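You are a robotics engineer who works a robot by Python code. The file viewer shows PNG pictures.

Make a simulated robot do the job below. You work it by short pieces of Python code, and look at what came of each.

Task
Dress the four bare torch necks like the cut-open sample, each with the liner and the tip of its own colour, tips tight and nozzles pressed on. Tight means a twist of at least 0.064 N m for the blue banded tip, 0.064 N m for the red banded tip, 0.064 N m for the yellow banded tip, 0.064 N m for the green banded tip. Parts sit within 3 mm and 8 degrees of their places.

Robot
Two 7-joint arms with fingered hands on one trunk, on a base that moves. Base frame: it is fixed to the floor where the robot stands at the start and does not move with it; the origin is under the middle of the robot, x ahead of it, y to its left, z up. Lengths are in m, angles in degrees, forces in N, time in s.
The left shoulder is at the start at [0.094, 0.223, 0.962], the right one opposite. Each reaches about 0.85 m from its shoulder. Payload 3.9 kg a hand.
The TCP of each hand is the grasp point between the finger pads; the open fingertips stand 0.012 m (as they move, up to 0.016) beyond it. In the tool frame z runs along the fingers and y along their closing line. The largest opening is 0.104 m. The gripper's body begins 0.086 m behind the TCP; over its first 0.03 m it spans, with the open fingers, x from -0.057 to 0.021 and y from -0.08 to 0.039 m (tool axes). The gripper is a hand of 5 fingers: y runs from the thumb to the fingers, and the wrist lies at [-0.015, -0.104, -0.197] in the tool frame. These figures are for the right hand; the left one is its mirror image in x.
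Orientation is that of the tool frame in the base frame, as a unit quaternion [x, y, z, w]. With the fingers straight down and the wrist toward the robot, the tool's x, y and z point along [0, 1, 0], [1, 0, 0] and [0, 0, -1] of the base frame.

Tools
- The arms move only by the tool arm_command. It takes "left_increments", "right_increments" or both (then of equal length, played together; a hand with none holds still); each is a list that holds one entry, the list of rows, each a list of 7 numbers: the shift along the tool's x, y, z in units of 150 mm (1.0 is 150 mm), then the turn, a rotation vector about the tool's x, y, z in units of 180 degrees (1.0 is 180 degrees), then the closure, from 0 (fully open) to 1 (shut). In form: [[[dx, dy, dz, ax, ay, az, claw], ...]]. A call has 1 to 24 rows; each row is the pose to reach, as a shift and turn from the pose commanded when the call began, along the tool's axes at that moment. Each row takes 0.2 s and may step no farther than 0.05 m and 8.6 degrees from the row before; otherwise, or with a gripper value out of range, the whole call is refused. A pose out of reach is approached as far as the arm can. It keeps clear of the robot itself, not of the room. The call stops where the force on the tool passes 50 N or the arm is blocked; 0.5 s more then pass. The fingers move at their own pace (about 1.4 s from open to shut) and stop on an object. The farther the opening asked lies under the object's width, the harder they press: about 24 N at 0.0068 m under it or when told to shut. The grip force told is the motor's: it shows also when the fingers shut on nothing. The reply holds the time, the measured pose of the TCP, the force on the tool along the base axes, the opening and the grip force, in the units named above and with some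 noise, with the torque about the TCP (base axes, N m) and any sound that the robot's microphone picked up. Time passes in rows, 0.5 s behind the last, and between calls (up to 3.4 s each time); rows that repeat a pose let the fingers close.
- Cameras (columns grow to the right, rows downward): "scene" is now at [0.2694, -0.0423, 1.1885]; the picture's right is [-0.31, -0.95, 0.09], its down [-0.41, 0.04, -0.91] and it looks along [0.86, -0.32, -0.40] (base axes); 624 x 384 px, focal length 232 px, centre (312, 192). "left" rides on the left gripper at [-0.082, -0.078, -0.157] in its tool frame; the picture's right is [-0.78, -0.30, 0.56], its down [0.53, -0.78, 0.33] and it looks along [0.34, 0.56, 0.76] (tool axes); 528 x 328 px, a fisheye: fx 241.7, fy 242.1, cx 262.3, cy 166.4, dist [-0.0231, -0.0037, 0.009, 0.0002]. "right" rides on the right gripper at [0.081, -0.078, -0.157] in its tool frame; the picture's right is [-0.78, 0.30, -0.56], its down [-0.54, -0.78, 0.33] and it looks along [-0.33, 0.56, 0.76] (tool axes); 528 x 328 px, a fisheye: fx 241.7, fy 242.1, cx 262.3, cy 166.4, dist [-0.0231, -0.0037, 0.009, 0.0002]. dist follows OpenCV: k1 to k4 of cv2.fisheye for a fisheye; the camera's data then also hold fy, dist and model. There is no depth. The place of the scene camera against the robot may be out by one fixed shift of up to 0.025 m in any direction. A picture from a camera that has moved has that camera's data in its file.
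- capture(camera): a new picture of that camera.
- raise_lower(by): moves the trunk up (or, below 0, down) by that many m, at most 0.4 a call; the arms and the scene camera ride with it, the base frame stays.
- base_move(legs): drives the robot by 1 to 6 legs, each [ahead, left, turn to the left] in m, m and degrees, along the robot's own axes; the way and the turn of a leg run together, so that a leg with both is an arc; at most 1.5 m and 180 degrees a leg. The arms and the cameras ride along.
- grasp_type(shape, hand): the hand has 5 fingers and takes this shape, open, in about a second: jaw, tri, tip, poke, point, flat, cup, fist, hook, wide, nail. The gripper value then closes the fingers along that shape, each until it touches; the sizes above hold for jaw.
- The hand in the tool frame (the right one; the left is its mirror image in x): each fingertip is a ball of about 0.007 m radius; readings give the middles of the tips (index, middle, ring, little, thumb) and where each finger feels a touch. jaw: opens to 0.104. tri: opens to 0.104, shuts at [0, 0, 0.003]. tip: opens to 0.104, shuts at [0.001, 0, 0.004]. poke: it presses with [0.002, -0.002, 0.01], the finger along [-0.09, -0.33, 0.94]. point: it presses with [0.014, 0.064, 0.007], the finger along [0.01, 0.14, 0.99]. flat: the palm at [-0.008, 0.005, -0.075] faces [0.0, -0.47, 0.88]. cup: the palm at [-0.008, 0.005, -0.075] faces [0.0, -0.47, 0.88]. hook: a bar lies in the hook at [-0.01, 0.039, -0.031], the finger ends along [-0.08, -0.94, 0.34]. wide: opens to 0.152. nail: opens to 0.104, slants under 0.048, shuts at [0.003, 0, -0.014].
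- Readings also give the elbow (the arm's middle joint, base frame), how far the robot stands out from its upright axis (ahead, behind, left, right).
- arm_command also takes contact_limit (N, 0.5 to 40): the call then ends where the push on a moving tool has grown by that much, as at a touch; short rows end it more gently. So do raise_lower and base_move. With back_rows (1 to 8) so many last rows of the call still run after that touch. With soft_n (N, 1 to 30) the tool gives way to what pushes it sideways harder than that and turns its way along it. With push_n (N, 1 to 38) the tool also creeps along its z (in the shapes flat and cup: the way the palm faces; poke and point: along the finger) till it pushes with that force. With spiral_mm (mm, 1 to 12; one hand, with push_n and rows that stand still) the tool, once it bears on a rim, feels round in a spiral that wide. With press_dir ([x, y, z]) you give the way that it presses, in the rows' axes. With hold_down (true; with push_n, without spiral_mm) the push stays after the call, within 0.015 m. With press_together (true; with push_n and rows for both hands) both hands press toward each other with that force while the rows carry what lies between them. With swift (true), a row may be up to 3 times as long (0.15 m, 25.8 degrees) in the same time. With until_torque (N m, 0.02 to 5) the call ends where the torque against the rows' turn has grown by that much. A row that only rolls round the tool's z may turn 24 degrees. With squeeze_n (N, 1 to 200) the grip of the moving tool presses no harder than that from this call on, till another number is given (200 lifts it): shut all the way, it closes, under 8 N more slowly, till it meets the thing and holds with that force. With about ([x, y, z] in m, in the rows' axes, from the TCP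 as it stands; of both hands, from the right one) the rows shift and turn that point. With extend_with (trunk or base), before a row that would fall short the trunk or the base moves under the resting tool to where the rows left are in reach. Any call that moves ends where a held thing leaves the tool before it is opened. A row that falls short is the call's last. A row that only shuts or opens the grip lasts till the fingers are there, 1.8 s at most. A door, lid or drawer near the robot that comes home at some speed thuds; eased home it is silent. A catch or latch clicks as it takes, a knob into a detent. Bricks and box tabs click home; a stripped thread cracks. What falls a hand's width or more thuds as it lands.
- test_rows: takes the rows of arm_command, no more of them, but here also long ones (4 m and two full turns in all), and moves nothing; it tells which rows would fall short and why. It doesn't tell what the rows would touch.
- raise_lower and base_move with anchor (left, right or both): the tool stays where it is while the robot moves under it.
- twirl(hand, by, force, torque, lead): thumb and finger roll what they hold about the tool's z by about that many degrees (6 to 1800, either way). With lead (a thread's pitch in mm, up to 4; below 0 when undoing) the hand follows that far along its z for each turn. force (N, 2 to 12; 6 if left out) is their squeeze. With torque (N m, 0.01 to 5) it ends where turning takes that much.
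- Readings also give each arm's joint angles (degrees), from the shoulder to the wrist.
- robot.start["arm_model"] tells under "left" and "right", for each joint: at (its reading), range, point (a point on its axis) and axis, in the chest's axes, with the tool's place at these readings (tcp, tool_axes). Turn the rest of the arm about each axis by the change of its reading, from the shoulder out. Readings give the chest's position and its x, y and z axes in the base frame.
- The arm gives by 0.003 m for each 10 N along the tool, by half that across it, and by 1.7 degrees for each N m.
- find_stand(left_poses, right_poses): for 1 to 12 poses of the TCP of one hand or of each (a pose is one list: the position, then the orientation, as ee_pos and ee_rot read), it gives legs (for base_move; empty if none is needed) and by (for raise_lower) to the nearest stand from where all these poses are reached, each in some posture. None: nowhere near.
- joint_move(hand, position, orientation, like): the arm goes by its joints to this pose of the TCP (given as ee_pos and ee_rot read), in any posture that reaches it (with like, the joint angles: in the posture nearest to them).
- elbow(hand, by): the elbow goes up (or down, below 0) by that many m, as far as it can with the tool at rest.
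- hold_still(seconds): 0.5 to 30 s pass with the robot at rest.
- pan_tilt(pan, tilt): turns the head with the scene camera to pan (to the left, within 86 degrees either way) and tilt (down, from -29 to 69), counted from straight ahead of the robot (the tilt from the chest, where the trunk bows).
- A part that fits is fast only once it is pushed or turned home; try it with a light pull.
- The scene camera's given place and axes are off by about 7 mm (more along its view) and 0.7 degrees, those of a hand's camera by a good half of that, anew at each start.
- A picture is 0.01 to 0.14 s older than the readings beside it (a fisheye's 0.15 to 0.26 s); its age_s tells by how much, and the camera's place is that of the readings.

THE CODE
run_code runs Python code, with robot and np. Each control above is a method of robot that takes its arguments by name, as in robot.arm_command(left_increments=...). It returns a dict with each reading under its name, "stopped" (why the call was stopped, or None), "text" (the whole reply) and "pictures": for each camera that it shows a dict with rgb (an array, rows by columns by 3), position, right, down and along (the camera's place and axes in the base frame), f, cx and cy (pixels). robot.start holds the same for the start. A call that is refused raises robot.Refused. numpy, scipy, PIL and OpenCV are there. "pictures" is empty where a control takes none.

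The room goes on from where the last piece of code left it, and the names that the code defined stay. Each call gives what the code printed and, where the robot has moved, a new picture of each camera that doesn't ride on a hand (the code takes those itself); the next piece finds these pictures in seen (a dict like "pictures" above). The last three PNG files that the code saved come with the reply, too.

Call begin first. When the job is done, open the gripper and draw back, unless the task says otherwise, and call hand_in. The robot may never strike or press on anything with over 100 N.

Request:
begin()

```text
The code runs in /workdir/runs/start0.
time: 0.0
left_ee_pos: [0.5036, 0.0057, 1.2243]
left_ee_rot: [0.707, 0.707, -0.001, 0.0]
left_ft_force: [-1.3, -0.1, -0.2]
left_wrist_torque: [-0.02, -0.01, 0.02]
left_width: 0.1034
left_finger_force: 0.0
left_shape: jaw
left_fingertips: [[-0.0058, 0.0579, 0.0026], [0.0107, 0.0584, 0.0048], [0.0281, 0.0601, 0.0005], [0.0427, 0.0571, -0.0194], [0.0003, -0.0596, 0.0021]]
left_joint angles: [153.0, 1.9, -64.8, 50.5, 80.4, -115.2, 48.5]
left_elbow: [0.3188, 0.2142, 1.2021]
right_ee_pos: [0.3392, -0.373, 1.1709]
right_ee_rot: [0.708, 0.706, 0.0, -0.001]
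right_ft_force: [-0.7, -0.5, 0.7]
right_wrist_torque: [0.02, 0.0, 0.03]
right_width: 0.1038
right_finger_force: 0.0
right_shape: jaw
right_fingertips: [[0.0062, 0.0581, 0.0031], [-0.011, 0.0586, 0.004], [-0.0276, 0.059, -0.0008], [-0.0435, 0.0576, -0.019], [-0.0001, -0.0586, 0.0026]]
right_joint angles: [36.7, 125.7, 34.0, 93.3, 124.9, -98.7, 22.1]
right_elbow: [0.0388, -0.4833, 1.1542]
trunk travel left (down, up): [-0.1, 0.291]
robot x, y, heading: [-0.0001, 0.0022, -0.1]
stands out: [0.58, 0.446, 0.293, 0.562]
chest position: [0.0574, -0.001, 0.9722]
chest axes: [[0.9549, 0.0005, -0.2968], [0.0, 1.0, 0.0018], [0.2968, -0.0017, 0.9549]]
head pan, tilt: [-18.7, 7.3]
at 0 s; pictures: scene
```

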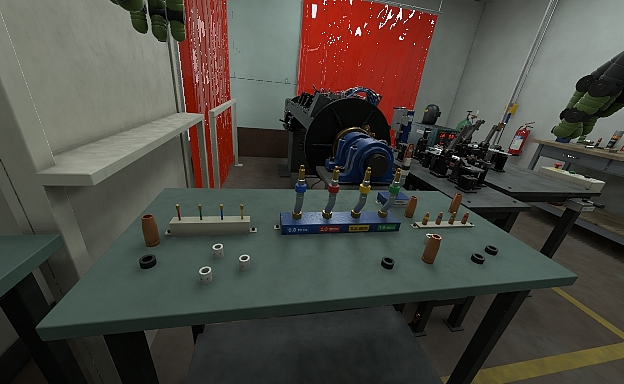

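```python
import pickle, os, json
from PIL import Image
s=robot.start
print(s.keys())
for k,v in s.items():
    if k not in('pictures','text'): print(k,v)
for c in ['scene','left','right']:
    r=robot.capture(camera=c)
    print(r.keys())
    p=r['pictures'][c]
    print({k:v for k,v in p.items() if k!='rgb'})
    im=Image.fromarray(p['rgb']); im=im.resize((im.width*2,im.height*2),Image.LANCZOS); im.save(f'{c}.png')
print(os.getcwd(), os.listdir('.'))
```

```text
dict_keys(['stopped', 'text', 'time', 'left_ee_pos', 'left_ee_rot', 'left_ft_force', 'left_wrist_torque', 'left_width', 'left_finger_force', 'left_shape', 'left_fingertips', 'left_joint angles', 'left_elbow', 'right_ee_pos', 'right_ee_rot', 'right_ft_force', 'right_wrist_torque', 'right_width', 'right_finger_force', 'right_shape', 'right_fingertips', 'right_joint angles', 'right_elbow', 'trunk travel left (down, up)', 'robot x, y, heading', 'stands out', 'chest position', 'chest axes', 'head pan, tilt', 'pictures', 'arm_model'])
stopped None
time 0.0
left_ee_pos [0.5036, 0.0057, 1.2243]
left_ee_rot [0.707, 0.707, -0.001, 0.0]
left_ft_force [-1.3, -0.1, -0.2]
left_wrist_torque [-0.02, -0.01, 0.02]
left_width 0.1034
left_finger_force 0.0
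left_shape jaw
left_fingertips [[-0.0058, 0.0579, 0.0026], [0.0107, 0.0584, 0.0048], [0.0281, 0.0601, 0.0005], [0.0427, 0.0571, -0.0194], [0.0003, -0.0596, 0.0021]]
left_joint angles [153.0, 1.9, -64.8, 50.5, 80.4, -115.2, 48.5]
left_elbow [0.3188, 0.2142, 1.2021]
right_ee_pos [0.3392, -0.373, 1.1709]
right_ee_rot [0.708, 0.706, 0.0, -0.001]
right_ft_force [-0.7, -0.5, 0.7]
right_wrist_torque [0.02, 0.0, 0.03]
right_width 0.1038
right_finger_force 0.0
right_shape jaw
right_fingertips [[0.0062, 0.0581, 0.0031], [-0.011, 0.0586, 0.004], [-0.0276, 0.059, -0.0008], [-0.0435, 0.0576, -0.019], [-0.0001, -0.0586, 0.0026]]
right_joint angles [36.7, 125.7, 34.0, 93.3, 124.9, -98.7, 22.1]
right_elbow [0.0388, -0.4833, 1.1542]
trunk travel left (down, up) [-0.1, 0.291]
robot x, y, heading [-0.0001, 0.0022, -0.1]
stands out [0.58, 0.446, 0.293, 0.562]
chest position [0.0574, -0.001, 0.9722]
chest axes [[0.9549, 0.0005, -0.2968], [0.0, 1.0, 0.0018], [0.2968, -0.0017, 0.9549]]
head pan, tilt [-18.7, 7.3]
arm_model {'left': {'at': [153.04, 1.87, -64.77, 50.49, 80.35, -115.23, 48.53], 'range': [[-66.0, 170.0], [-23.0, 147.0], [-147.0, 147.0], [2.0, 144.0], [-164.0, 164.0], [-115.0, 115.0], [-172.0, 172.0]], 'point': [[0.0385, 0.1553, 0.0], [0.0386, 0.2248, -0.0001], [0.083, 0.2281, 0.0875], [0.1793, 0.2178, 0.2964], [0.1913, 0.1645, 0.3787], [0.1921, 0.0256, 0.5303], [0.2368, 0.0255, 0.4982]], 'axis': [[-0.0005, -1.0, 0.0017], [-0.892, 0.0013, 0.4521], [-0.4518, -0.034, -0.8915], [0.813, -0.4271, -0.3958], [-0.0041, 0.6755, -0.7374], [-0.4378, -0.6642, -0.606], [-0.8116, 0.0019, 0.5843]], 'slides': [False, False, False, False, False, False, False], 'tcp': [0.3504, 0.0101, 0.3729], 'tool_axes': [[0.0001, 1.0, -0.0032], [0.955, 0.0008, 0.2965], [0.2965, -0.0031, -0.955]]}, 'right': {'at':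 [36.73, 125.65, 33.95, 93.33, 124.9, -98.71, 22.07], 'range': [[-66.0, 170.0], [-23.0, 147.0], [-147.0, 147.0], [2.0, 144.0], [-164.0, 164.0], [-115.0, 115.0], [-172.0, 172.0]], 'point': [[0.0384, -0.1518, 0.0006], [0.0383, -0.2213, 0.0007], [0.004, -0.3011, 0.0467], [-0.0684, -0.4806, 0.1712], [-0.035, -0.4603, 0.262], [0.0497, -0.3835, 0.4329], [0.0944, -0.3836, 0.4008]], 'axis': [[-0.0005, -1.0, 0.0017], [-0.8006, -0.0006, -0.5992], [-0.3497, -0.8116, 0.4681], [-0.8507, 0.4843, 0.2042], [0.4121, 0.3734, 0.8311], [0.2191, -0.926, 0.3075], [0.8118, -0.0018, -0.5839]], 'slides': [False, False, False, False, False, False, False], 'tcp': [0.208, -0.369, 0.2755], 'tool_axes': [[0.0004, 1.0, -0.0026], [0.9549, 0.0004, 0.2969], [0.2969, -0.0026, -0.9549]]}}
dict_keys(['stopped', 'text', 'taken', 'pictures'])
{'position': array([ 0.2694, -0.0423,  1.1885]), 'right': array([-0.3059, -0.9475,  0.0934]), 'down': array([-0.409 ,  0.0422, -0.9116]), 'along': array([ 0.8598, -0.317 , -0.4004]), 'f': 232.2, 'cx': 312.0, 'cy': 192.0, 'age_s': 0.037}
dict_keys(['stopped', 'text', 'taken', 'pictures'])
{'position': array([ 0.427 , -0.0748,  1.3816]), 'right': array([-0.2972, -0.7764, -0.5558]), 'down': array([-0.7782,  0.5342, -0.3302]), 'along': array([ 0.5533,  0.3343, -0.7629]), 'f': 241.7, 'cx': 262.3, 'cy': 166.4, 'fy': 242.1, 'dist': array([-0.0231, -0.0037,  0.009 ,  0.0002]), 'model': 'fisheye', 'age_s': 0.181}
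dict_keys(['stopped', 'text', 'taken', 'pictures'])
{'position': array([ 0.262 , -0.2926,  1.329 ]), 'right': array([ 0.2974, -0.7765,  0.5556]), 'down': array([-0.7764, -0.5353, -0.3325]), 'along': array([ 0.5555, -0.3325, -0.7621]), 'f': 241.7, 'cx': 262.3, 'cy': 166.4, 'fy': 242.1, 'dist': array([-0.0231, -0.0037,  0.009 ,  0.0002]), 'model': 'fisheye', 'age_s': 0.176}
/workdir/runs/start0 ['now.json', '.link', '.new', '.mark', 'scene.png', '.shown', 'printed.txt', 'left.png', 'pics', 'right.png']
at 0 s; pictures: scene.png, left.png, right.png
```

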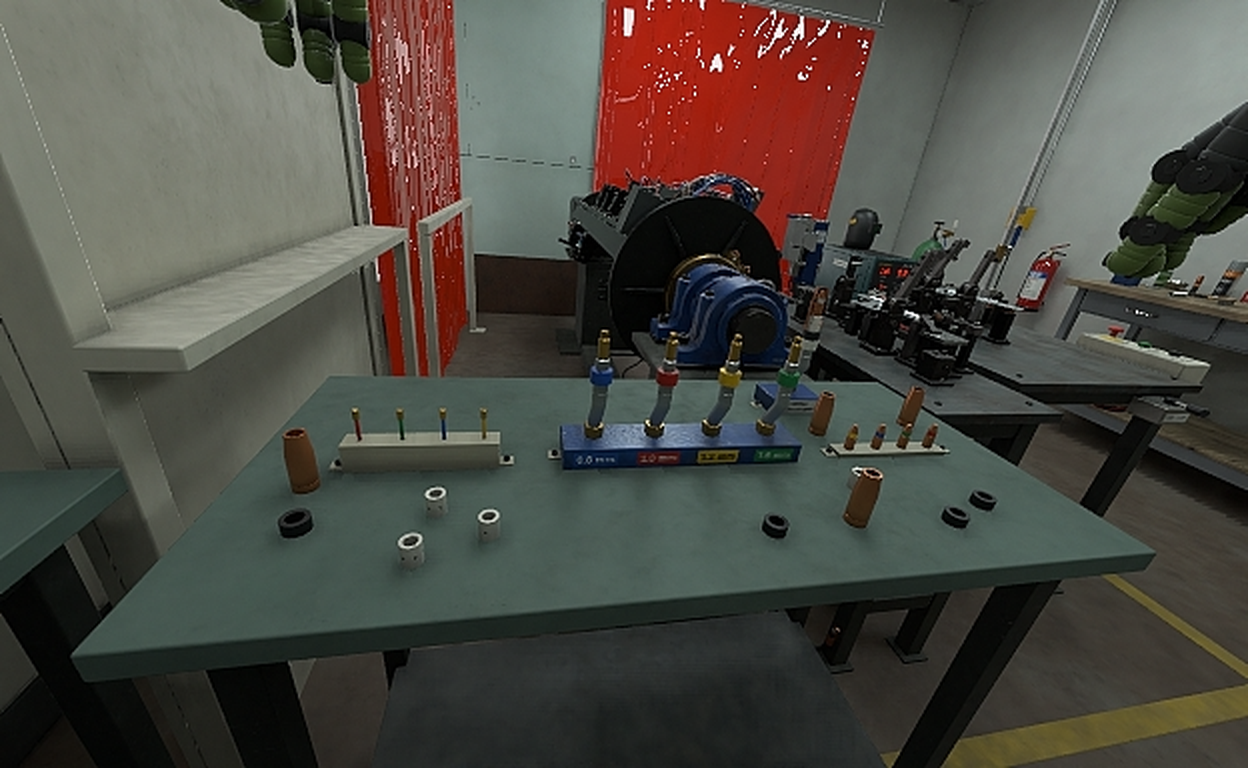

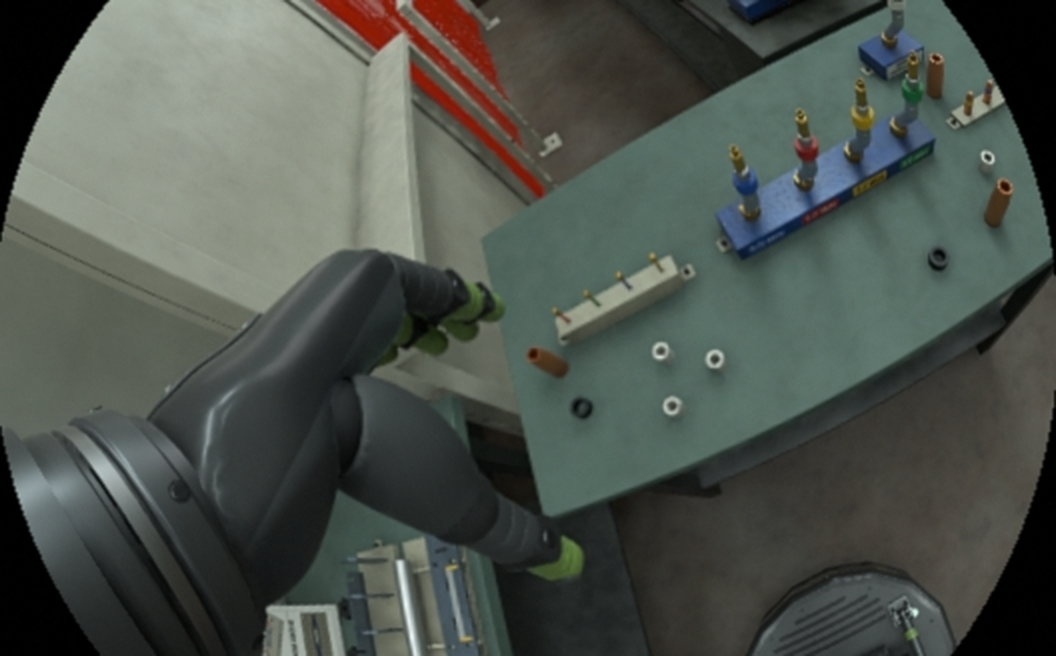

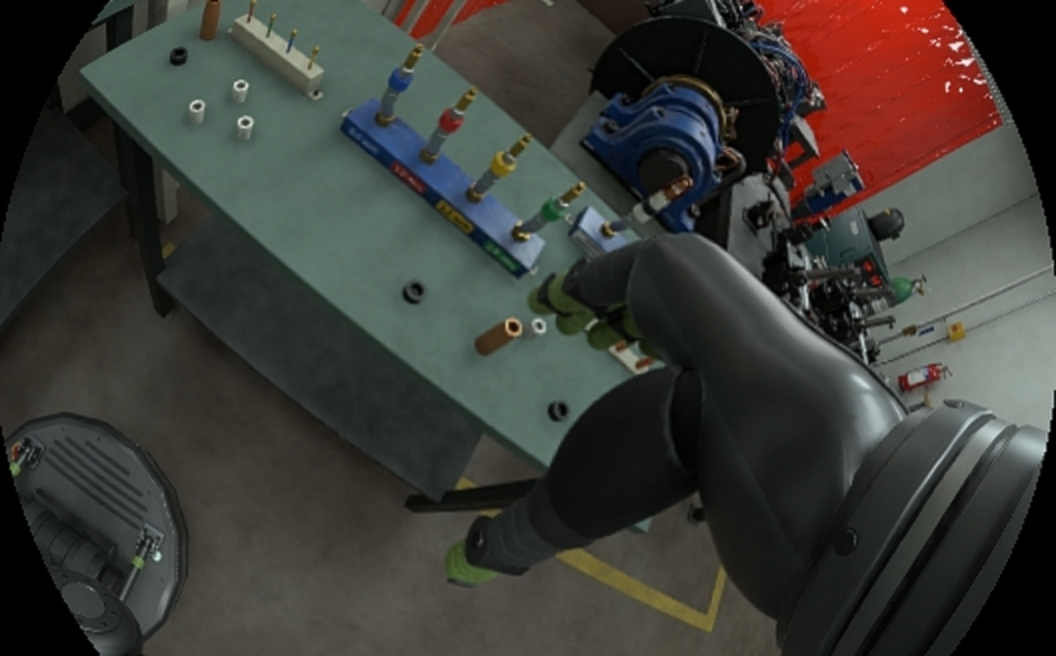

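```python
import cv2
from scipy.spatial.transform import Rotation as Rot
np.set_printoptions(precision=4,suppress=True,linewidth=160)
PICS={}
def cap(c,name=None):
    p=robot.capture(camera=c)['pictures'][c]
    p=dict(p); p['cam']=c
    if name: PICS[name]=p
    return p
def Rcam(p): return np.array([p['right'],p['down'],p['along']],float).T
def ray(p,u,v):
    if p.get('model')=='fisheye':
        x=(u-p['cx'])/p['f']; y=(v-p['cy'])/p['fy']
        td=np.hypot(x,y); th=td; k=p['dist']
        for i in range(20):
            th=td/(1+k[0]*th**2+k[1]*th**4+k[2]*th**6+k[3]*th**8)
        d=np.array([x/max(td,1e-9)*np.sin(th),y/max(td,1e-9)*np.sin(th),np.cos(th)])
    else:
        d=np.array([(u-p['cx'])/p['f'],(v-p['cy'])/p['f'],1.]); d/=np.linalg.norm(d)
    w=Rcam(p)@d
    return np.array(p['position'],float),w/np.linalg.norm(w)
def proj(p,X):
    X=np.asarray(X,float)
    c=(X-p['position'])@Rcam(p)
    x,y,z=c[...,0],c[...,1],c[...,2]
    if p.get('model')=='fisheye':
        r=np.hypot(x,y); th=np.arctan2(r,z); k=p['dist']
        td=th*(1+k[0]*th**2+k[1]*th**4+k[2]*th**6+k[3]*th**8)
        r=np.maximum(r,1e-12)
        return np.stack([p['cx']+p['f']*td*x/r,p['cy']+p['fy']*td*y/r],-1)
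    return np.stack([p['cx']+p['f']*x/z,p['cy']+p['f']*y/z],-1)
def tri(obs):
    A=np.zeros((3,3));b=np.zeros(3);rs=[]
    for p,u,v in obs:
        o,d=ray(p,u,v);M=np.eye(3)-np.outer(d,d);A+=M;b+=M@o;rs.append((o,M))
    X=np.linalg.solve(A,b)
    return X,[round(float(np.linalg.norm(M@(X-o)))*1000,1) for o,M in rs]
def onz(p,u,v,z):
    o,d=ray(p,u,v); return o+d*(z-o[2])/d[2]
def save(p,name,box=None,s=2,gamma=1.0):
    a=p['rgb']
    if gamma!=1.0: a=(255*(a/255.)**gamma).astype(np.uint8)
    im=Image.fromarray(a)
    if box: im=im.crop(box)
    im=im.resize((int(im.width*s),int(im.height*s)),Image.BICUBIC); im.save(name+'.png')
S=cap('scene','S0');L=cap('left','L0');R=cap('right','R0')
pts={'black1':((295,520),(581,406),(178,55)),'black2':((775,524),(938,257),(413,290)),'white1':((411,541),(672,405),(196,106)),
'bluetop':((604,332),(733,149),(419,48)),'redtop':((673,335),(800,112),(474,90)),'yeltop':((739,337),(860,83),(529,136)),'grntop':((799,339),(914,57),(583,186)),
'noz':((871,472),(1005,187),(514,327)),'corner':((75,657),(545,512),(80,70))}
for k,v in pts.items():
    print(k,tri([(p,a[0]/2,a[1]/2) for p,a in zip((S,L,R),v)]))
save(S,'a',(260,130,500,280),5)
save(S,'b',(120,180,280,300),6)
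```

```text
black1 (array([0.6465, 0.1039, 0.8893]), [8.0, 4.2, 11.7])
black2 (array([ 0.5665, -0.3419,  0.8731]), [11.8, 1.6, 10.4])
white1 (array([0.5893, 0.0063, 0.898 ]), [8.8, 3.0, 11.3])
bluetop (array([ 0.7172, -0.1837,  1.0337]), [7.9, 0.9, 7.9])
redtop (array([ 0.7115, -0.2628,  1.0323]), [8.2, 1.5, 6.9])
yeltop (array([ 0.7017, -0.3406,  1.0324]), [8.1, 3.0, 6.5])
grntop (array([ 0.6936, -0.42  ,  1.0312]), [9.9, 4.2, 7.4])
noz (array([ 0.5644, -0.4497,  0.9253]), [13.3, 3.9, 10.2])
corner (array([0.5521, 0.2031, 0.8757]), [7.8, 5.7, 13.1])
at 0 s; pictures: a.png, b.png
```

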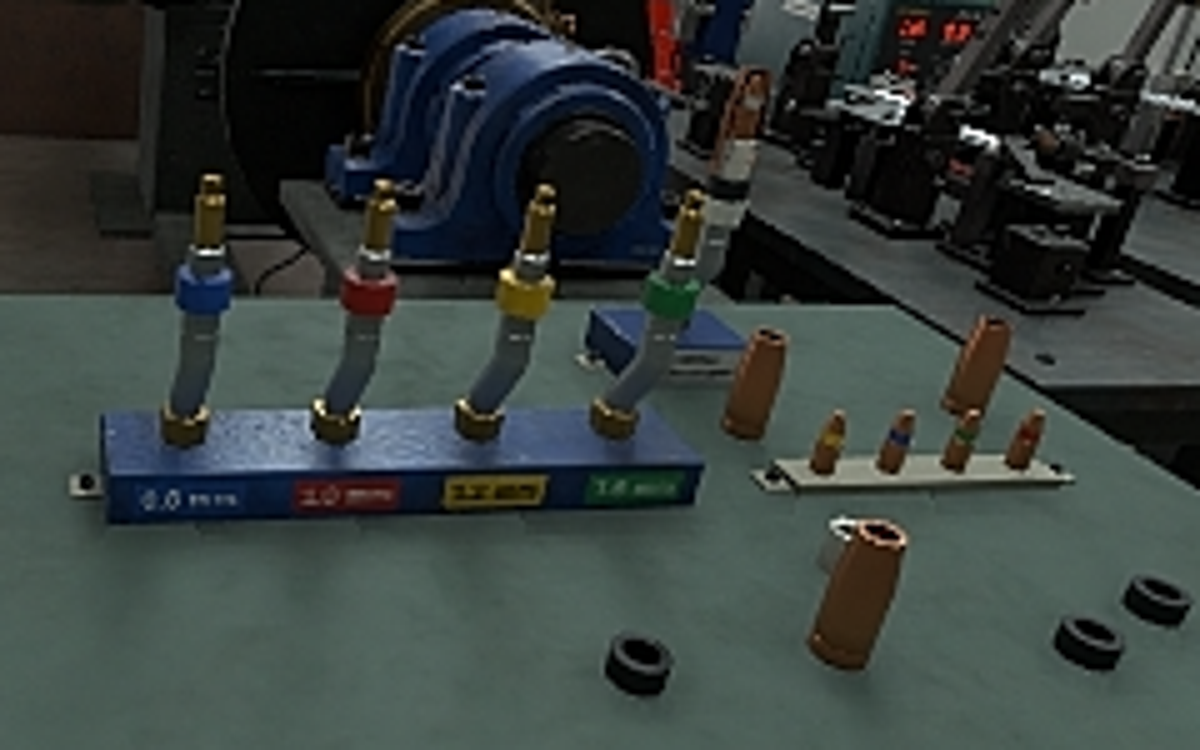

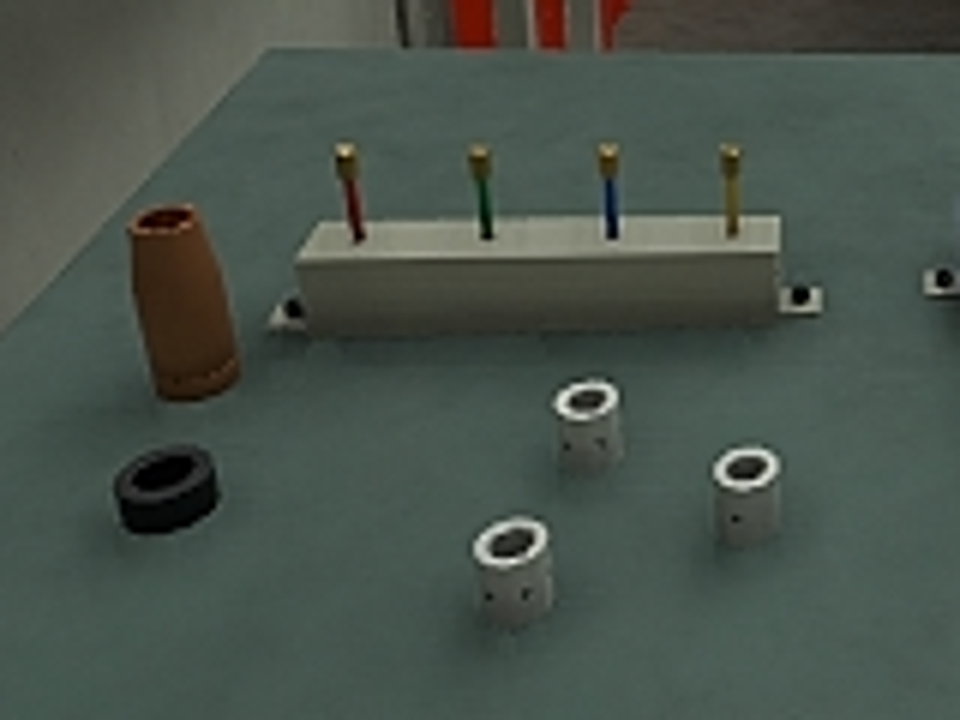

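```python
import time
ST={}
def upd(r):
    for k,v in r.items():
        if k!='pictures': ST[k]=v
    return r
def still(t=0.5): return upd(robot.hold_still(seconds=t))
def pose(h): return np.array(ST[h+'_ee_pos'],float),Rot.from_quat(ST[h+'_ee_rot']).as_matrix()
RD=np.array([[0,1,0],[1,0,0],[0,0,-1.]]).T
def Rz(a): return Rot.from_euler('z',a,degrees=True).as_matrix()
def Ry(a): return Rot.from_euler('y',a,degrees=True).as_matrix()
def Rx(a): return Rot.from_euler('x',a,degrees=True).as_matrix()
def q(Rm): return Rot.from_matrix(Rm).as_quat().tolist()
def P(p,Rm): return list(map(float,p))+q(Rm)
r=still(); print(r['text'])
print('sample top',tri([(S,411,145),(R,686/2,182/2)]))
print('sample base',tri([(L,890/2,40/2),(R,606/2,231/2)]))
for k,(u,v) in dict(b1=(295,520),b2=(775,524),b3=(955,515),b4=(983,498),w1=(411,541),n1=(303,485),n2=(857,520),n3=(818,430),n4=(907,420),tipL=(850,447),tipR=(928,445),linL=(358,440),linR=(484,440)).items():
    print(k,onz(S,u/2,v/2,0.885))
rp=[P(p,RD) for p in [(0.717,-0.184,1.12),(0.69,-0.42,1.12),(0.69,-0.42,1.03),(0.56,-0.34,0.88),(0.55,-0.6,0.88),(0.7,-0.65,0.9)]]
lp=[P(p,RD) for p in [(0.717,-0.184,1.14),(0.69,-0.42,1.14),(0.69,-0.42,1.03),(0.65,0.1,0.88),(0.59,0.0,0.88),(0.75,0.05,0.93)]]
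print(robot.find_stand(right_poses=rp))
print(robot.find_stand(left_poses=lp))
print(robot.find_stand(left_poses=lp,right_poses=rp))
```

```text
time: 0.5
left_ee_pos: [0.5032, 0.006, 1.2243]
left_ee_rot: [0.707, 0.707, -0.001, -0.002]
left_ft_force: [0.3, -1.1, 0.3]
left_mean force: [-0.03, -0.39, 0.06]
left_wrist_torque: [0.01, -0.01, 0.01]
left_width: 0.1034
left_finger_force: 0.0
left_shape: jaw
left_fingertips: [[-0.0058, 0.0579, 0.0026], [0.0107, 0.0584, 0.0048], [0.0281, 0.0601, 0.0005], [0.0427, 0.0571, -0.0194], [0.0003, -0.0596, 0.0021]]
left_joint angles: [153.1, 1.9, -64.8, 50.5, 80.4, -115.3, 48.5]
left_elbow: [0.3188, 0.2142, 1.2021]
right_ee_pos: [0.3387, -0.3726, 1.1706]
right_ee_rot: [0.708, 0.706, 0.0, -0.001]
right_ft_force: [1.2, -1.1, 0.1]
right_mean force: [-0.3, -0.05, -0.01]
right_wrist_torque: [0.0, -0.01, 0.0]
right_width: 0.1038
right_finger_force: 0.0
right_shape: jaw
right_fingertips: [[0.0062, 0.0581, 0.0031], [-0.011, 0.0586, 0.004], [-0.0276, 0.059, -0.0008], [-0.0435, 0.0576, -0.019], [-0.0001, -0.0586, 0.0026]]
right_joint angles: [36.8, 125.6, 33.9, 93.4, 125.0, -98.7, 22.2]
right_elbow: [0.042, -0.4801, 1.1526]
trunk travel left (down, up): [-0.1, 0.291]
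robot x, y, heading: [-0.0001, 0.0022, -0.1]
stands out: [0.58, 0.446, 0.294, 0.562]
chest position: [0.0573, -0.001, 0.9722]
chest axes: [[0.955, 0.0005, -0.2968], [0.0, 1.0, 0.0018], [0.2968, -0.0017, 0.955]]
head pan, tilt: [-18.7, 7.3]
sample top (array([ 0.8297, -0.5528,  1.0606]), [7.7, 7.7])
sample base (array([ 0.8442, -0.5574,  0.8853]), [2.7, 2.7])
b1 [0.6653 0.1094 0.885 ]
b2 [ 0.5692 -0.3305  0.885 ]
b3 [ 0.5397 -0.5458  0.885 ]
b4 [ 0.5569 -0.6136  0.885 ]
w1 [0.6175 0.011  0.885 ]
n1 [0.7189 0.1165 0.885 ]
n2 [ 0.5563 -0.4238  0.885 ]
n3 [ 0.734  -0.5185  0.885 ]
n4 [ 0.7396 -0.6953  0.885 ]
tipL [ 0.685  -0.5321  0.885 ]
tipR [ 0.67   -0.6584  0.885 ]
linL [0.8    0.0819 0.885 ]
linR [ 0.7782 -0.0571  0.885 ]
{'stopped': None, 'text': 'legs: [[0.15, -0.15, 0.0]]\nby: 0.1', 'legs': [[0.15, -0.15, 0.0]], 'by': 0.1, 'pictures': {}}
{'stopped': None, 'text': 'legs: [[0.225, -0.3, 0.0]]\nby: 0.2', 'legs': [[0.225, -0.3, 0.0]], 'by': 0.2, 'pictures': {}}
{'stopped': None, 'text': 'legs: [[0.225, -0.3, 0.0]]\nby: 0.2', 'legs': [[0.225, -0.3, 0.0]], 'by': 0.2, 'pictures': {}}
at 1 s; pictures: scene
```

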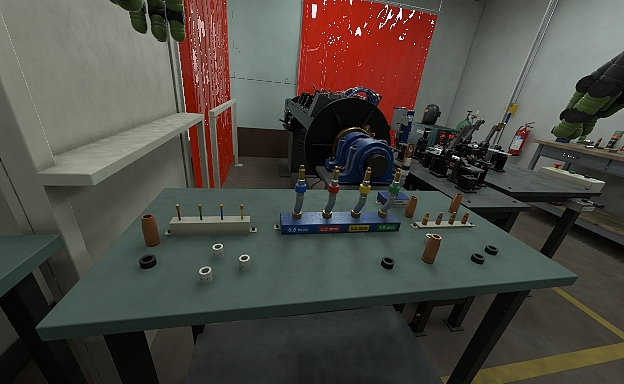

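```python
for z in (0.1,0.2,0.3):
    print(z,[onz(L,u/2,v/2,z)[:2] for u,v in [(770,620),(810,577),(865,563),(920,582),(953,630)]])
    print(z,[onz(R,u/2,v/2,z)[:2] for u,v in [(20,430),(65,413),(130,440),(175,500),(187,560),(170,625)]])
print('edge',onz(S,75/2,657/2,0.87),onz(S,1155/2,556/2,0.87),onz(S,330/2,377/2,0.87),onz(S,880/2,382/2,0.87))
for z in (0.15,0.25,0.35):
    print('shelf',z,onz(R,160/2,280/2,z),onz(R,440/2,500/2,z),onz(L,700/2,485/2,z),onz(L,1000/2,320/2,z))
save(L,'a',(300,200,528,328),4,0.7);save(R,'b',(0,100,300,328),4,0.7)
```

```text
0.1 [array([0.2037, 0.1422]), array([0.2618, 0.0075]), array([ 0.2214, -0.1325]), array([ 0.0963, -0.2416]), array([-0.072 , -0.2759])]
0.1 [array([0.0887, 0.2946]), array([0.2008, 0.2056]), array([0.2514, 0.0169]), array([ 0.1925, -0.1527]), array([ 0.078 , -0.2396]), array([-0.0957, -0.2609])]
0.2 [array([0.2211, 0.1252]), array([0.2747, 0.0011]), array([ 0.2374, -0.128 ]), array([ 0.1221, -0.2286]), array([-0.0331, -0.2602])]
0.2 [array([0.1028, 0.2468]), array([0.2057, 0.165 ]), array([ 0.2522, -0.0083]), array([ 0.1981, -0.1641]), array([ 0.0929, -0.2439]), array([-0.0666, -0.2635])]
0.3 [array([0.2386, 0.1083]), array([ 0.2876, -0.0053]), array([ 0.2535, -0.1235]), array([ 0.1479, -0.2156]), array([ 0.0059, -0.2445])]
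0.3 [array([0.1169, 0.199 ]), array([0.2107, 0.1245]), array([ 0.2531, -0.0335]), array([ 0.2038, -0.1755]), array([ 0.1079, -0.2482]), array([-0.0375, -0.2661])]
edge [0.5679 0.2096 0.87  ] [ 0.4503 -0.741   0.87  ] [1.0265 0.1593 0.87  ] [ 0.9091 -0.8173  0.87  ]
shelf 0.15 [0.6172 0.1697 0.15  ] [ 0.5214 -0.7519  0.15  ] [0.6163 0.1612 0.15  ] [ 0.5198 -0.7608  0.15  ]
shelf 0.25 [0.5871 0.1305 0.25  ] [ 0.4994 -0.713   0.25  ] [0.601 0.142 0.25 ] [ 0.5122 -0.7051  0.25  ]
shelf 0.35 [0.557  0.0913 0.35  ] [ 0.4774 -0.674   0.35  ] [0.5856 0.1229 0.35  ] [ 0.5047 -0.6494  0.35  ]
at 1 s; pictures: a.png, b.png
```

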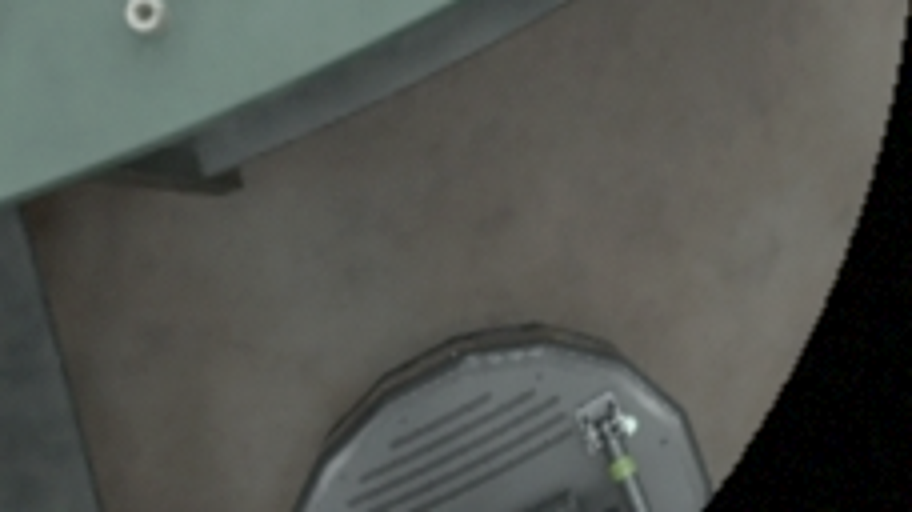

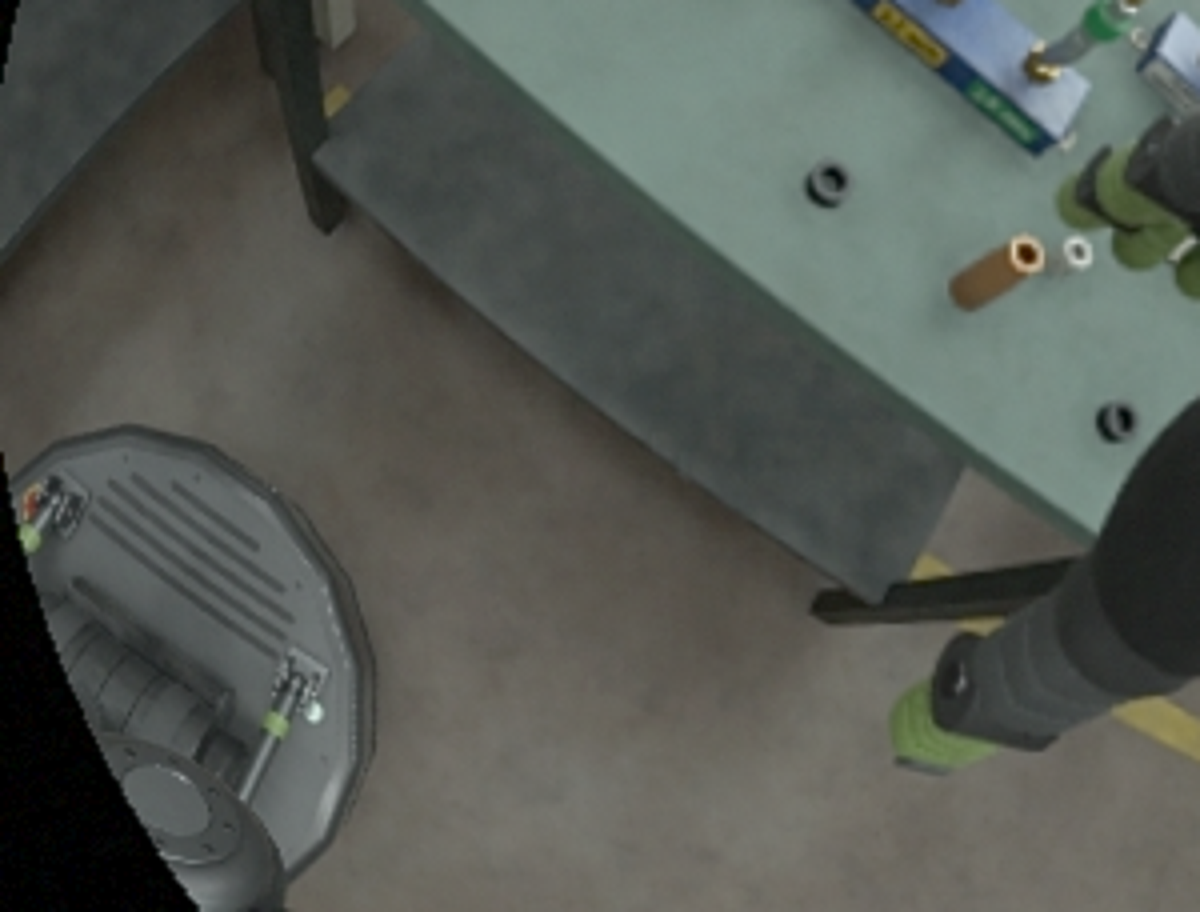

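```python
r=upd(robot.raise_lower(by=0.2)); print(r['stopped'],r['chest position'],r['chest axes'],r['stands out'],r['left_ee_pos'],r['right_ee_pos'])
r=upd(robot.base_move(legs=[[0.0,-0.27,0],[0.17,0,-6]])); print(r['text'])
r=upd(robot.pan_tilt(pan=0,tilt=35))
```

```text
None [-0.0203, -0.0023, 1.1837] [[0.9994, 0.0001, -0.0336], [0.0, 1.0, 0.0022], [0.0336, -0.0022, 0.9994]] [0.58, 0.369, 0.282, 0.552] [0.5039, 0.0054, 1.4226] [0.3391, -0.3729, 1.3713]
time: 7.6
left_ee_pos: [0.6693, -0.3251, 1.424]
left_ee_rot: [0.742, 0.671, 0.0, -0.003]
left_ft_force: [-0.1, 0.7, -0.8]
left_wrist_torque: [0.01, -0.01, -0.01]
left_width: 0.1036
left_finger_force: 0.1
left_shape: jaw
left_fingertips: [[-0.0058, 0.0579, 0.0026], [0.0107, 0.0584, 0.0048], [0.0281, 0.0601, 0.0005], [0.0427, 0.0571, -0.0194], [0.0003, -0.0596, 0.0021]]
left_joint angles: [129.0, -7.7, -45.3, 34.0, 50.8, -113.5, 33.3]
left_elbow: [0.4512, -0.1421, 1.3875]
right_ee_pos: [0.4677, -0.6854, 1.372]
right_ee_rot: [0.742, 0.67, 0.0, -0.002]
right_ft_force: [0.2, -0.4, 0.2]
right_wrist_torque: [0.0, 0.0, -0.02]
right_width: 0.1038
right_finger_force: 0.0
right_shape: jaw
right_fingertips: [[0.0062, 0.0581, 0.0031], [-0.011, 0.0586, 0.004], [-0.0276, 0.059, -0.0008], [-0.0435, 0.0576, -0.019], [-0.0001, -0.0586, 0.0026]]
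right_joint angles: [11.2, 128.7, 31.8, 90.5, 123.8, -88.0, 19.6]
right_elbow: [0.1229, -0.7515, 1.3972]
trunk travel left (down, up): [-0.298, 0.093]
robot x, y, heading: [0.1693, -0.282, -5.9]
stands out: [0.579, 0.369, 0.282, 0.552]
chest position: [0.1493, -0.2804, 1.1838]
chest axes: [[0.9943, -0.101, -0.0333], [0.1011, 0.9949, 0.002], [0.0329, -0.0053, 0.9994]]
head pan, tilt: [-18.7, 7.3]
at 9 s; pictures: scene
```

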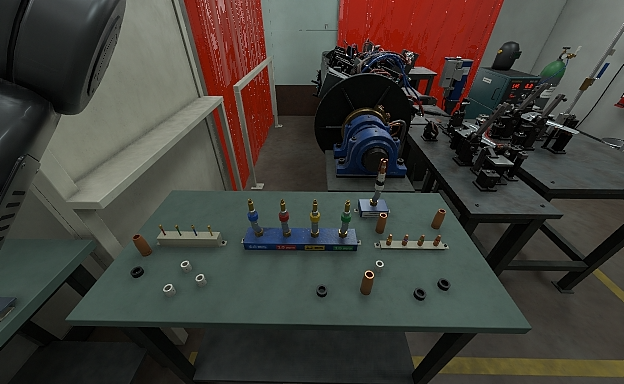

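```python
from scipy.optimize import least_squares
AM=robot.start['arm_model']
def fk(h,qd,chest=None,full=False):
    m=AM[h]; Rm=np.eye(3); t=np.zeros(3); pts=[]
    for i in range(7):
        a=np.array(m['axis'][i]);a=a/np.linalg.norm(a);p=np.array(m['point'][i])
        pts.append(Rm@p+t)
        Ri=Rot.from_rotvec(a*np.radians(qd[i]-m['at'][i])).as_matrix()
        t=t+Rm@(p-Ri@p); Rm=Rm@Ri
    tcp=Rm@np.array(m['tcp'])+t; Rt=Rm@np.array(m['tool_axes']).T
    if chest is None: chest=(np.array(ST['chest position']),np.array(ST['chest axes']).T)
    cp,cR=chest
    if full: return cp+cR@tcp,cR@Rt,[cp+cR@x for x in pts]
    return cp+cR@tcp,cR@Rt
def ik(h,p,Rm,q0=None,chest=None,w=0.02):
    rg=np.array(AM[h]['range']);mid=rg.mean(1);hw=(rg[:,1]-rg[:,0])/2
    if q0 is None:q0=ST[h+'_joint angles']
    q0=np.clip(q0,rg[:,0]+1,rg[:,1]-1)
    def f(x):
        a,b=fk(h,x,chest)
        return np.r_[(a-p)*100,Rot.from_matrix(b@Rm.T).as_rotvec()*30,w*((x-mid)/hw)**3*10]
    s=least_squares(f,q0,bounds=(rg[:,0],rg[:,1]),max_nfev=60)
    a,b=fk(h,s.x,chest)
    return s.x,np.linalg.norm(a-p)*1000,np.degrees(Rot.from_matrix(b@Rm.T).magnitude()),np.min(np.minimum(s.x-rg[:,0],rg[:,1]-s.x))
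still()
for h in('left','right'):
    print(fk(h,ST[h+'_joint angles'])[0],ST[h+'_ee_pos'])
def Y(a): return Rz(a)@RD
def scan(h,p,yaws,chest=None):
    out=[]
    for y in yaws:
        best=None
        for q0 in ([40,40,0,80,60,-60,0],[40,40,0,80,-60,60,0],[60,70,0,80,100,-80,20]):
            x,e,a,m=ik(h,np.array(p),Y(y),q0,chest)
            sc=e+a*3-m*0.1
            if best is None or sc<best[0]:best=(sc,x,e,a,m)
        print(h,p,y,np.round(best[1]),round(best[2],1),round(best[3],1),round(best[4]))
scan('right',(0.70,-0.34,1.08),(-30,0,30,60,90))
scan('right',(0.56,-0.34,0.88),(-30,0,30,60,90))
scan('left',(0.70,-0.34,1.08),(0,-30,-60,-90))
scan('left',(0.78,0.05,0.94),(30,0,-30,-60,-90))
```

```text
[ 0.6689 -0.3232  1.4253] [0.669, -0.325, 1.4242]
[ 0.4663 -0.6833  1.3738] [0.4675, -0.6853, 1.3721]
right (0.7, -0.34, 1.08) -30 [ 115.    9. -103.   85.   77.  -88.   99.] 0.0 0.0 27
right (0.7, -0.34, 1.08) 0 [107.  19. -93.  92.  70. -78.  70.] 0.0 0.0 37
right (0.7, -0.34, 1.08) 30 [ 98.  25. -81.  90.  76. -69.  32.] 0.0 0.0 46
right (0.7, -0.34, 1.08) 60 [ 92.  23. -73.  80.  94. -70. -10.] 0.0 0.0 45
right (0.7, -0.34, 1.08) 90 [103.  18. -93.  62. -51.  73. 125.] 0.0 0.0 41
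right (0.56, -0.34, 0.88) -30 [  93.   12. -111.  114.   53.  -95.  132.] 0.0 0.0 20
right (0.56, -0.34, 0.88) 0 [ 79.  25. -99. 122.  36. -87.  95.] 0.0 0.0 22
right (0.56, -0.34, 0.88) 30 [ 66.  34. -82. 121.  39. -71.  53.] 0.0 0.0 23
right (0.56, -0.34, 0.88) 60 [ 58.  36. -70. 114.  61. -63.   6.] 0.0 0.0 30
right (0.56, -0.34, 0.88) 90 [ 64.  33. -73. 102.  88. -64. -35.] 0.0 0.0 42
left (0.7, -0.34, 1.08) 0 [110.  14. -97.  89.  71. -82.  83.] 0.0 0.0 33
left (0.7, -0.34, 1.08) -30 [101.  22. -86.  91.  72. -72.  49.] 0.0 0.0 43
left (0.7, -0.34, 1.08) -60 [ 94.  23. -76.  84.  86. -68.   7.] 0.0 0.0 46
left (0.7, -0.34, 1.08) -90 [ 92.  18. -71.  69. 104. -76. -34.] 0.0 0.0 39
left (0.78, 0.05, 0.94) 30 [ 73.  55. -71.  89.  45. -79.  69.] 0.0 0.0 36
left (0.78, 0.05, 0.94) 0 [ 60.  58. -51.  87.  55. -67.  30.] 0.0 0.0 48
left (0.78, 0.05, 0.94) -30 [ 60.  57. -48.  77.  78. -64. -14.] 0.0 0.0 51
left (0.78, 0.05, 0.94) -60 [ 82.  55. -81.  57. -64.  66. 121.] 0.0 0.0 49
left (0.78, 0.05, 0.94) -90 [ 86.  37. -86.  24. -56.  92.  82.] 0.0 0.0 22
at 9 s; pictures: scene
```

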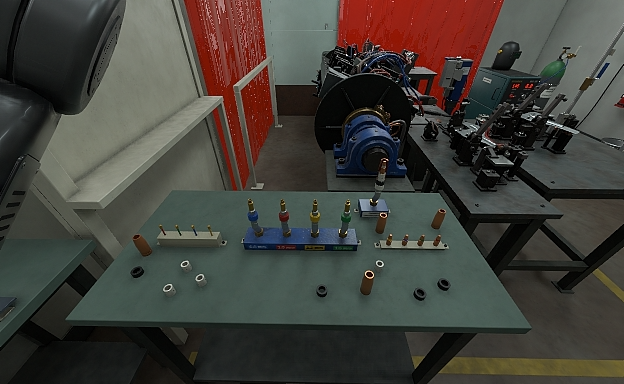

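```python
GR={'left':0.0,'right':0.0}
def rows_for(h,wps,grip=None,step=0.04,astep=7.0,base=None):
    """wps: list of (pos,R) world waypoints -> rows relative to the measured pose"""
    p0,R0=base if base is not None else pose(h)
    g=GR[h] if grip is None else grip
    rows=[];pp,Rp=p0,R0
    for p,Rm in wps:
        p=np.array(p,float); Rm=Rp if Rm is None else Rm
        rv=Rot.from_matrix(Rp.T@Rm).as_rotvec()
        n=max(1,int(np.ceil(max(np.linalg.norm(p-pp)/step,np.degrees(np.linalg.norm(rv))/astep))))
        for i in range(1,n+1):
            pi=pp+(p-pp)*i/n; Ri=Rp@Rot.from_rotvec(rv*i/n).as_matrix()
            rows.append(list(R0.T@(pi-p0)/0.15)+list(Rot.from_matrix(R0.T@Ri).as_rotvec()/np.pi)+[g])
        pp,Rp=p,Rm
    return [[float(x) for x in r] for r in rows]
def cmd(h,rows,**kw):
    r=upd(robot.arm_command(**{h+'_increments':[rows]},**kw)); GR[h]=rows[-1][6]
    return r
def brief(h,r=None):
    r=r or ST
    p,Rm=pose(h)
    return f"{h} p={p} tilt={np.degrees(np.arccos(-Rm[2,2])):.1f} yaw={np.degrees(np.arctan2(Rm[1,1],Rm[0,1])):.1f} F={r.get(h+'_ft_force')} w={r[h+'_width']} gf={r[h+'_finger_force']} stop={r['stopped']}"
def move(h,p,Rm=None,grip=None,step=0.04,astep=7.0,quiet=False,hold=0,**kw):
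    if Rm is None: Rm=pose(h)[1]
    for it in range(6):
        rows=rows_for(h,[(p,Rm)],grip,step,astep)
        last=len(rows)+hold<=24
        if last: rows=rows+[rows[-1]]*hold
        r=cmd(h,rows[:24],**kw)
        if r['stopped'] or last: break
    e=np.linalg.norm(pose(h)[0]-p)*1000
    if not quiet or r['stopped'] or e>3: print(brief(h,r),'err %.1f'%e)
    return r
def test(h,p,Rm):
    rows=rows_for(h,[(p,Rm)],None,0.1,20)
    return robot.test_rows(**{h+'_increments':[rows]})['text']
print(test('left',(0.58,-0.02,1.2),Y(-35)))
r=move('left',(0.58,-0.02,1.2),Y(-35)); print(r['text'])
Rv=Rz(0)@Ry(-40)@RD
SAMP=np.array([0.833,-0.555,1.03])
def view_pose(h,X,Rm,d,dirt=(0,0.6,0.8)):
    c=np.array([0.081 if h=='right' else -0.082,-0.078,-0.157]); dt=np.array(dirt,float);dt/=np.linalg.norm(dt)
    return X-Rm@(c+d*dt)
pv=view_pose('right',SAMP,Rv,0.22); print(pv,Rv,test('right',pv,Rv))
```

```text
every row is in reach
left fingertips at the last pose, as now bent (base frame): [[0.625, -0.056, 1.197], [0.636, -0.043, 1.196], [0.646, -0.03, 1.2], [0.653, -0.016, 1.219], [0.533, 0.016, 1.198]]
left p=[ 0.5797 -0.0176  1.2   ] tilt=0.3 yaw=-35.0 F=[0.5, -0.5, 0.0] w=0.1036 gf=0.0 stop=None err 2.4
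time: 12.5
left_ee_pos: [0.5797, -0.0176, 1.2]
left_ee_rot: [0.887, 0.462, 0.002, 0.001]
left_ft_force: [0.5, -0.5, 0.0]
left_wrist_torque: [0.0, 0.0, 0.01]
left_width: 0.1036
left_finger_force: 0.0
left_shape: jaw
left_fingertips: [[-0.0058, 0.0579, 0.0026], [0.0107, 0.0584, 0.0048], [0.0281, 0.0601, 0.0005], [0.0427, 0.0571, -0.0194], [0.0003, -0.0596, 0.0021]]
left_joint angles: [103.9, 73.8, -60.2, 113.4, 101.5, -89.9, 15.0]
left_elbow: [0.3441, 0.2375, 1.2186]
right_ee_pos: [0.4659, -0.6832, 1.374]
right_ee_rot: [0.742, 0.67, 0.0, 0.0]
right_ft_force: [-0.1, 0.6, 0.5]
right_wrist_torque: [0.0, -0.01, -0.05]
right_width: 0.1038
right_finger_force: 0.2
right_shape: jaw
right_fingertips: [[0.0062, 0.0581, 0.0031], [-0.011, 0.0586, 0.004], [-0.0276, 0.059, -0.0008], [-0.0435, 0.0576, -0.019], [-0.0001, -0.0586, 0.0026]]
right_joint angles: [11.2, 128.5, 31.7, 90.4, 123.7, -88.0, 19.5]
right_elbow: [0.1232, -0.7498, 1.395]
left joints allow a turn about the tool's z of: [120.0, -160.0]
trunk travel left (down, up): [-0.298, 0.093]
robot x, y, heading: [0.1692, -0.282, -5.9]
stands out: [0.463, 0.369, 0.606, 0.549]
chest position: [0.1467, -0.2772, 1.1828]
chest axes: [[0.9943, -0.1011, -0.0324], [0.1011, 0.9949, -0.0003], [0.0322, -0.003, 0.9995]]
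head pan, tilt: [0.0, 35.1]
[ 0.7794 -0.636   1.0098] [[ 0.      0.766   0.6428]
 [ 1.      0.      0.    ]
 [ 0.      0.6428 -0.766 ]] every row is in reach
right fingertips at the last pose, as now bent (base frame): [[0.827, -0.629, 1.044], [0.828, -0.646, 1.044], [0.826, -0.663, 1.047], [0.812, -0.678, 1.06], [0.736, -0.635, 0.969]]
at 13 s; pictures: scene
```

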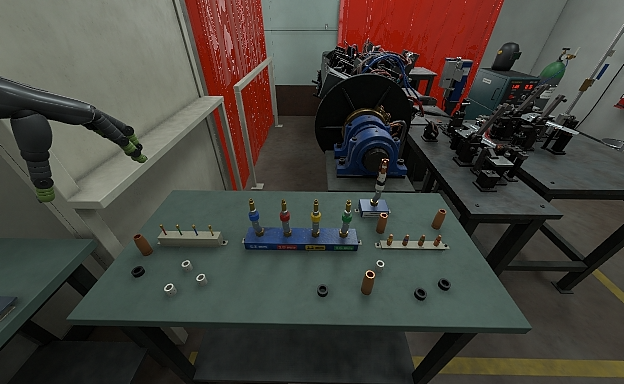

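```python
r=move('right',pv+[-0.05,0,0.15],Rv)
a=cap('right','samp0');save(a,'a')
r=move('right',pv+[0,0,0.02],Rv)
print(ST['right_joint angles'],ST['right_elbow'])
b=cap('right','samp1');save(b,'b')
u,v=proj(b,SAMP);save(b,'c',(int(u-60),int(v-60),int(u+60),int(v+80)),7)
```

```text
right p=[ 0.7309 -0.6361  1.1589] tilt=40.0 yaw=-0.2 F=[0.8, 0.0, -0.5] w=0.1038 gf=0.0 stop=None err 1.8
right p=[ 0.7786 -0.6363  1.0296] tilt=39.8 yaw=0.3 F=[0.1, -0.5, -0.1] w=0.1038 gf=0.0 stop=None err 0.9
[-64.6, 126.5, 44.3, 99.5, -8.6, -33.2, 120.6] [0.3328, -0.7788, 1.2511]
at 18 s; pictures: scene, a.png, b.png, c.png
```

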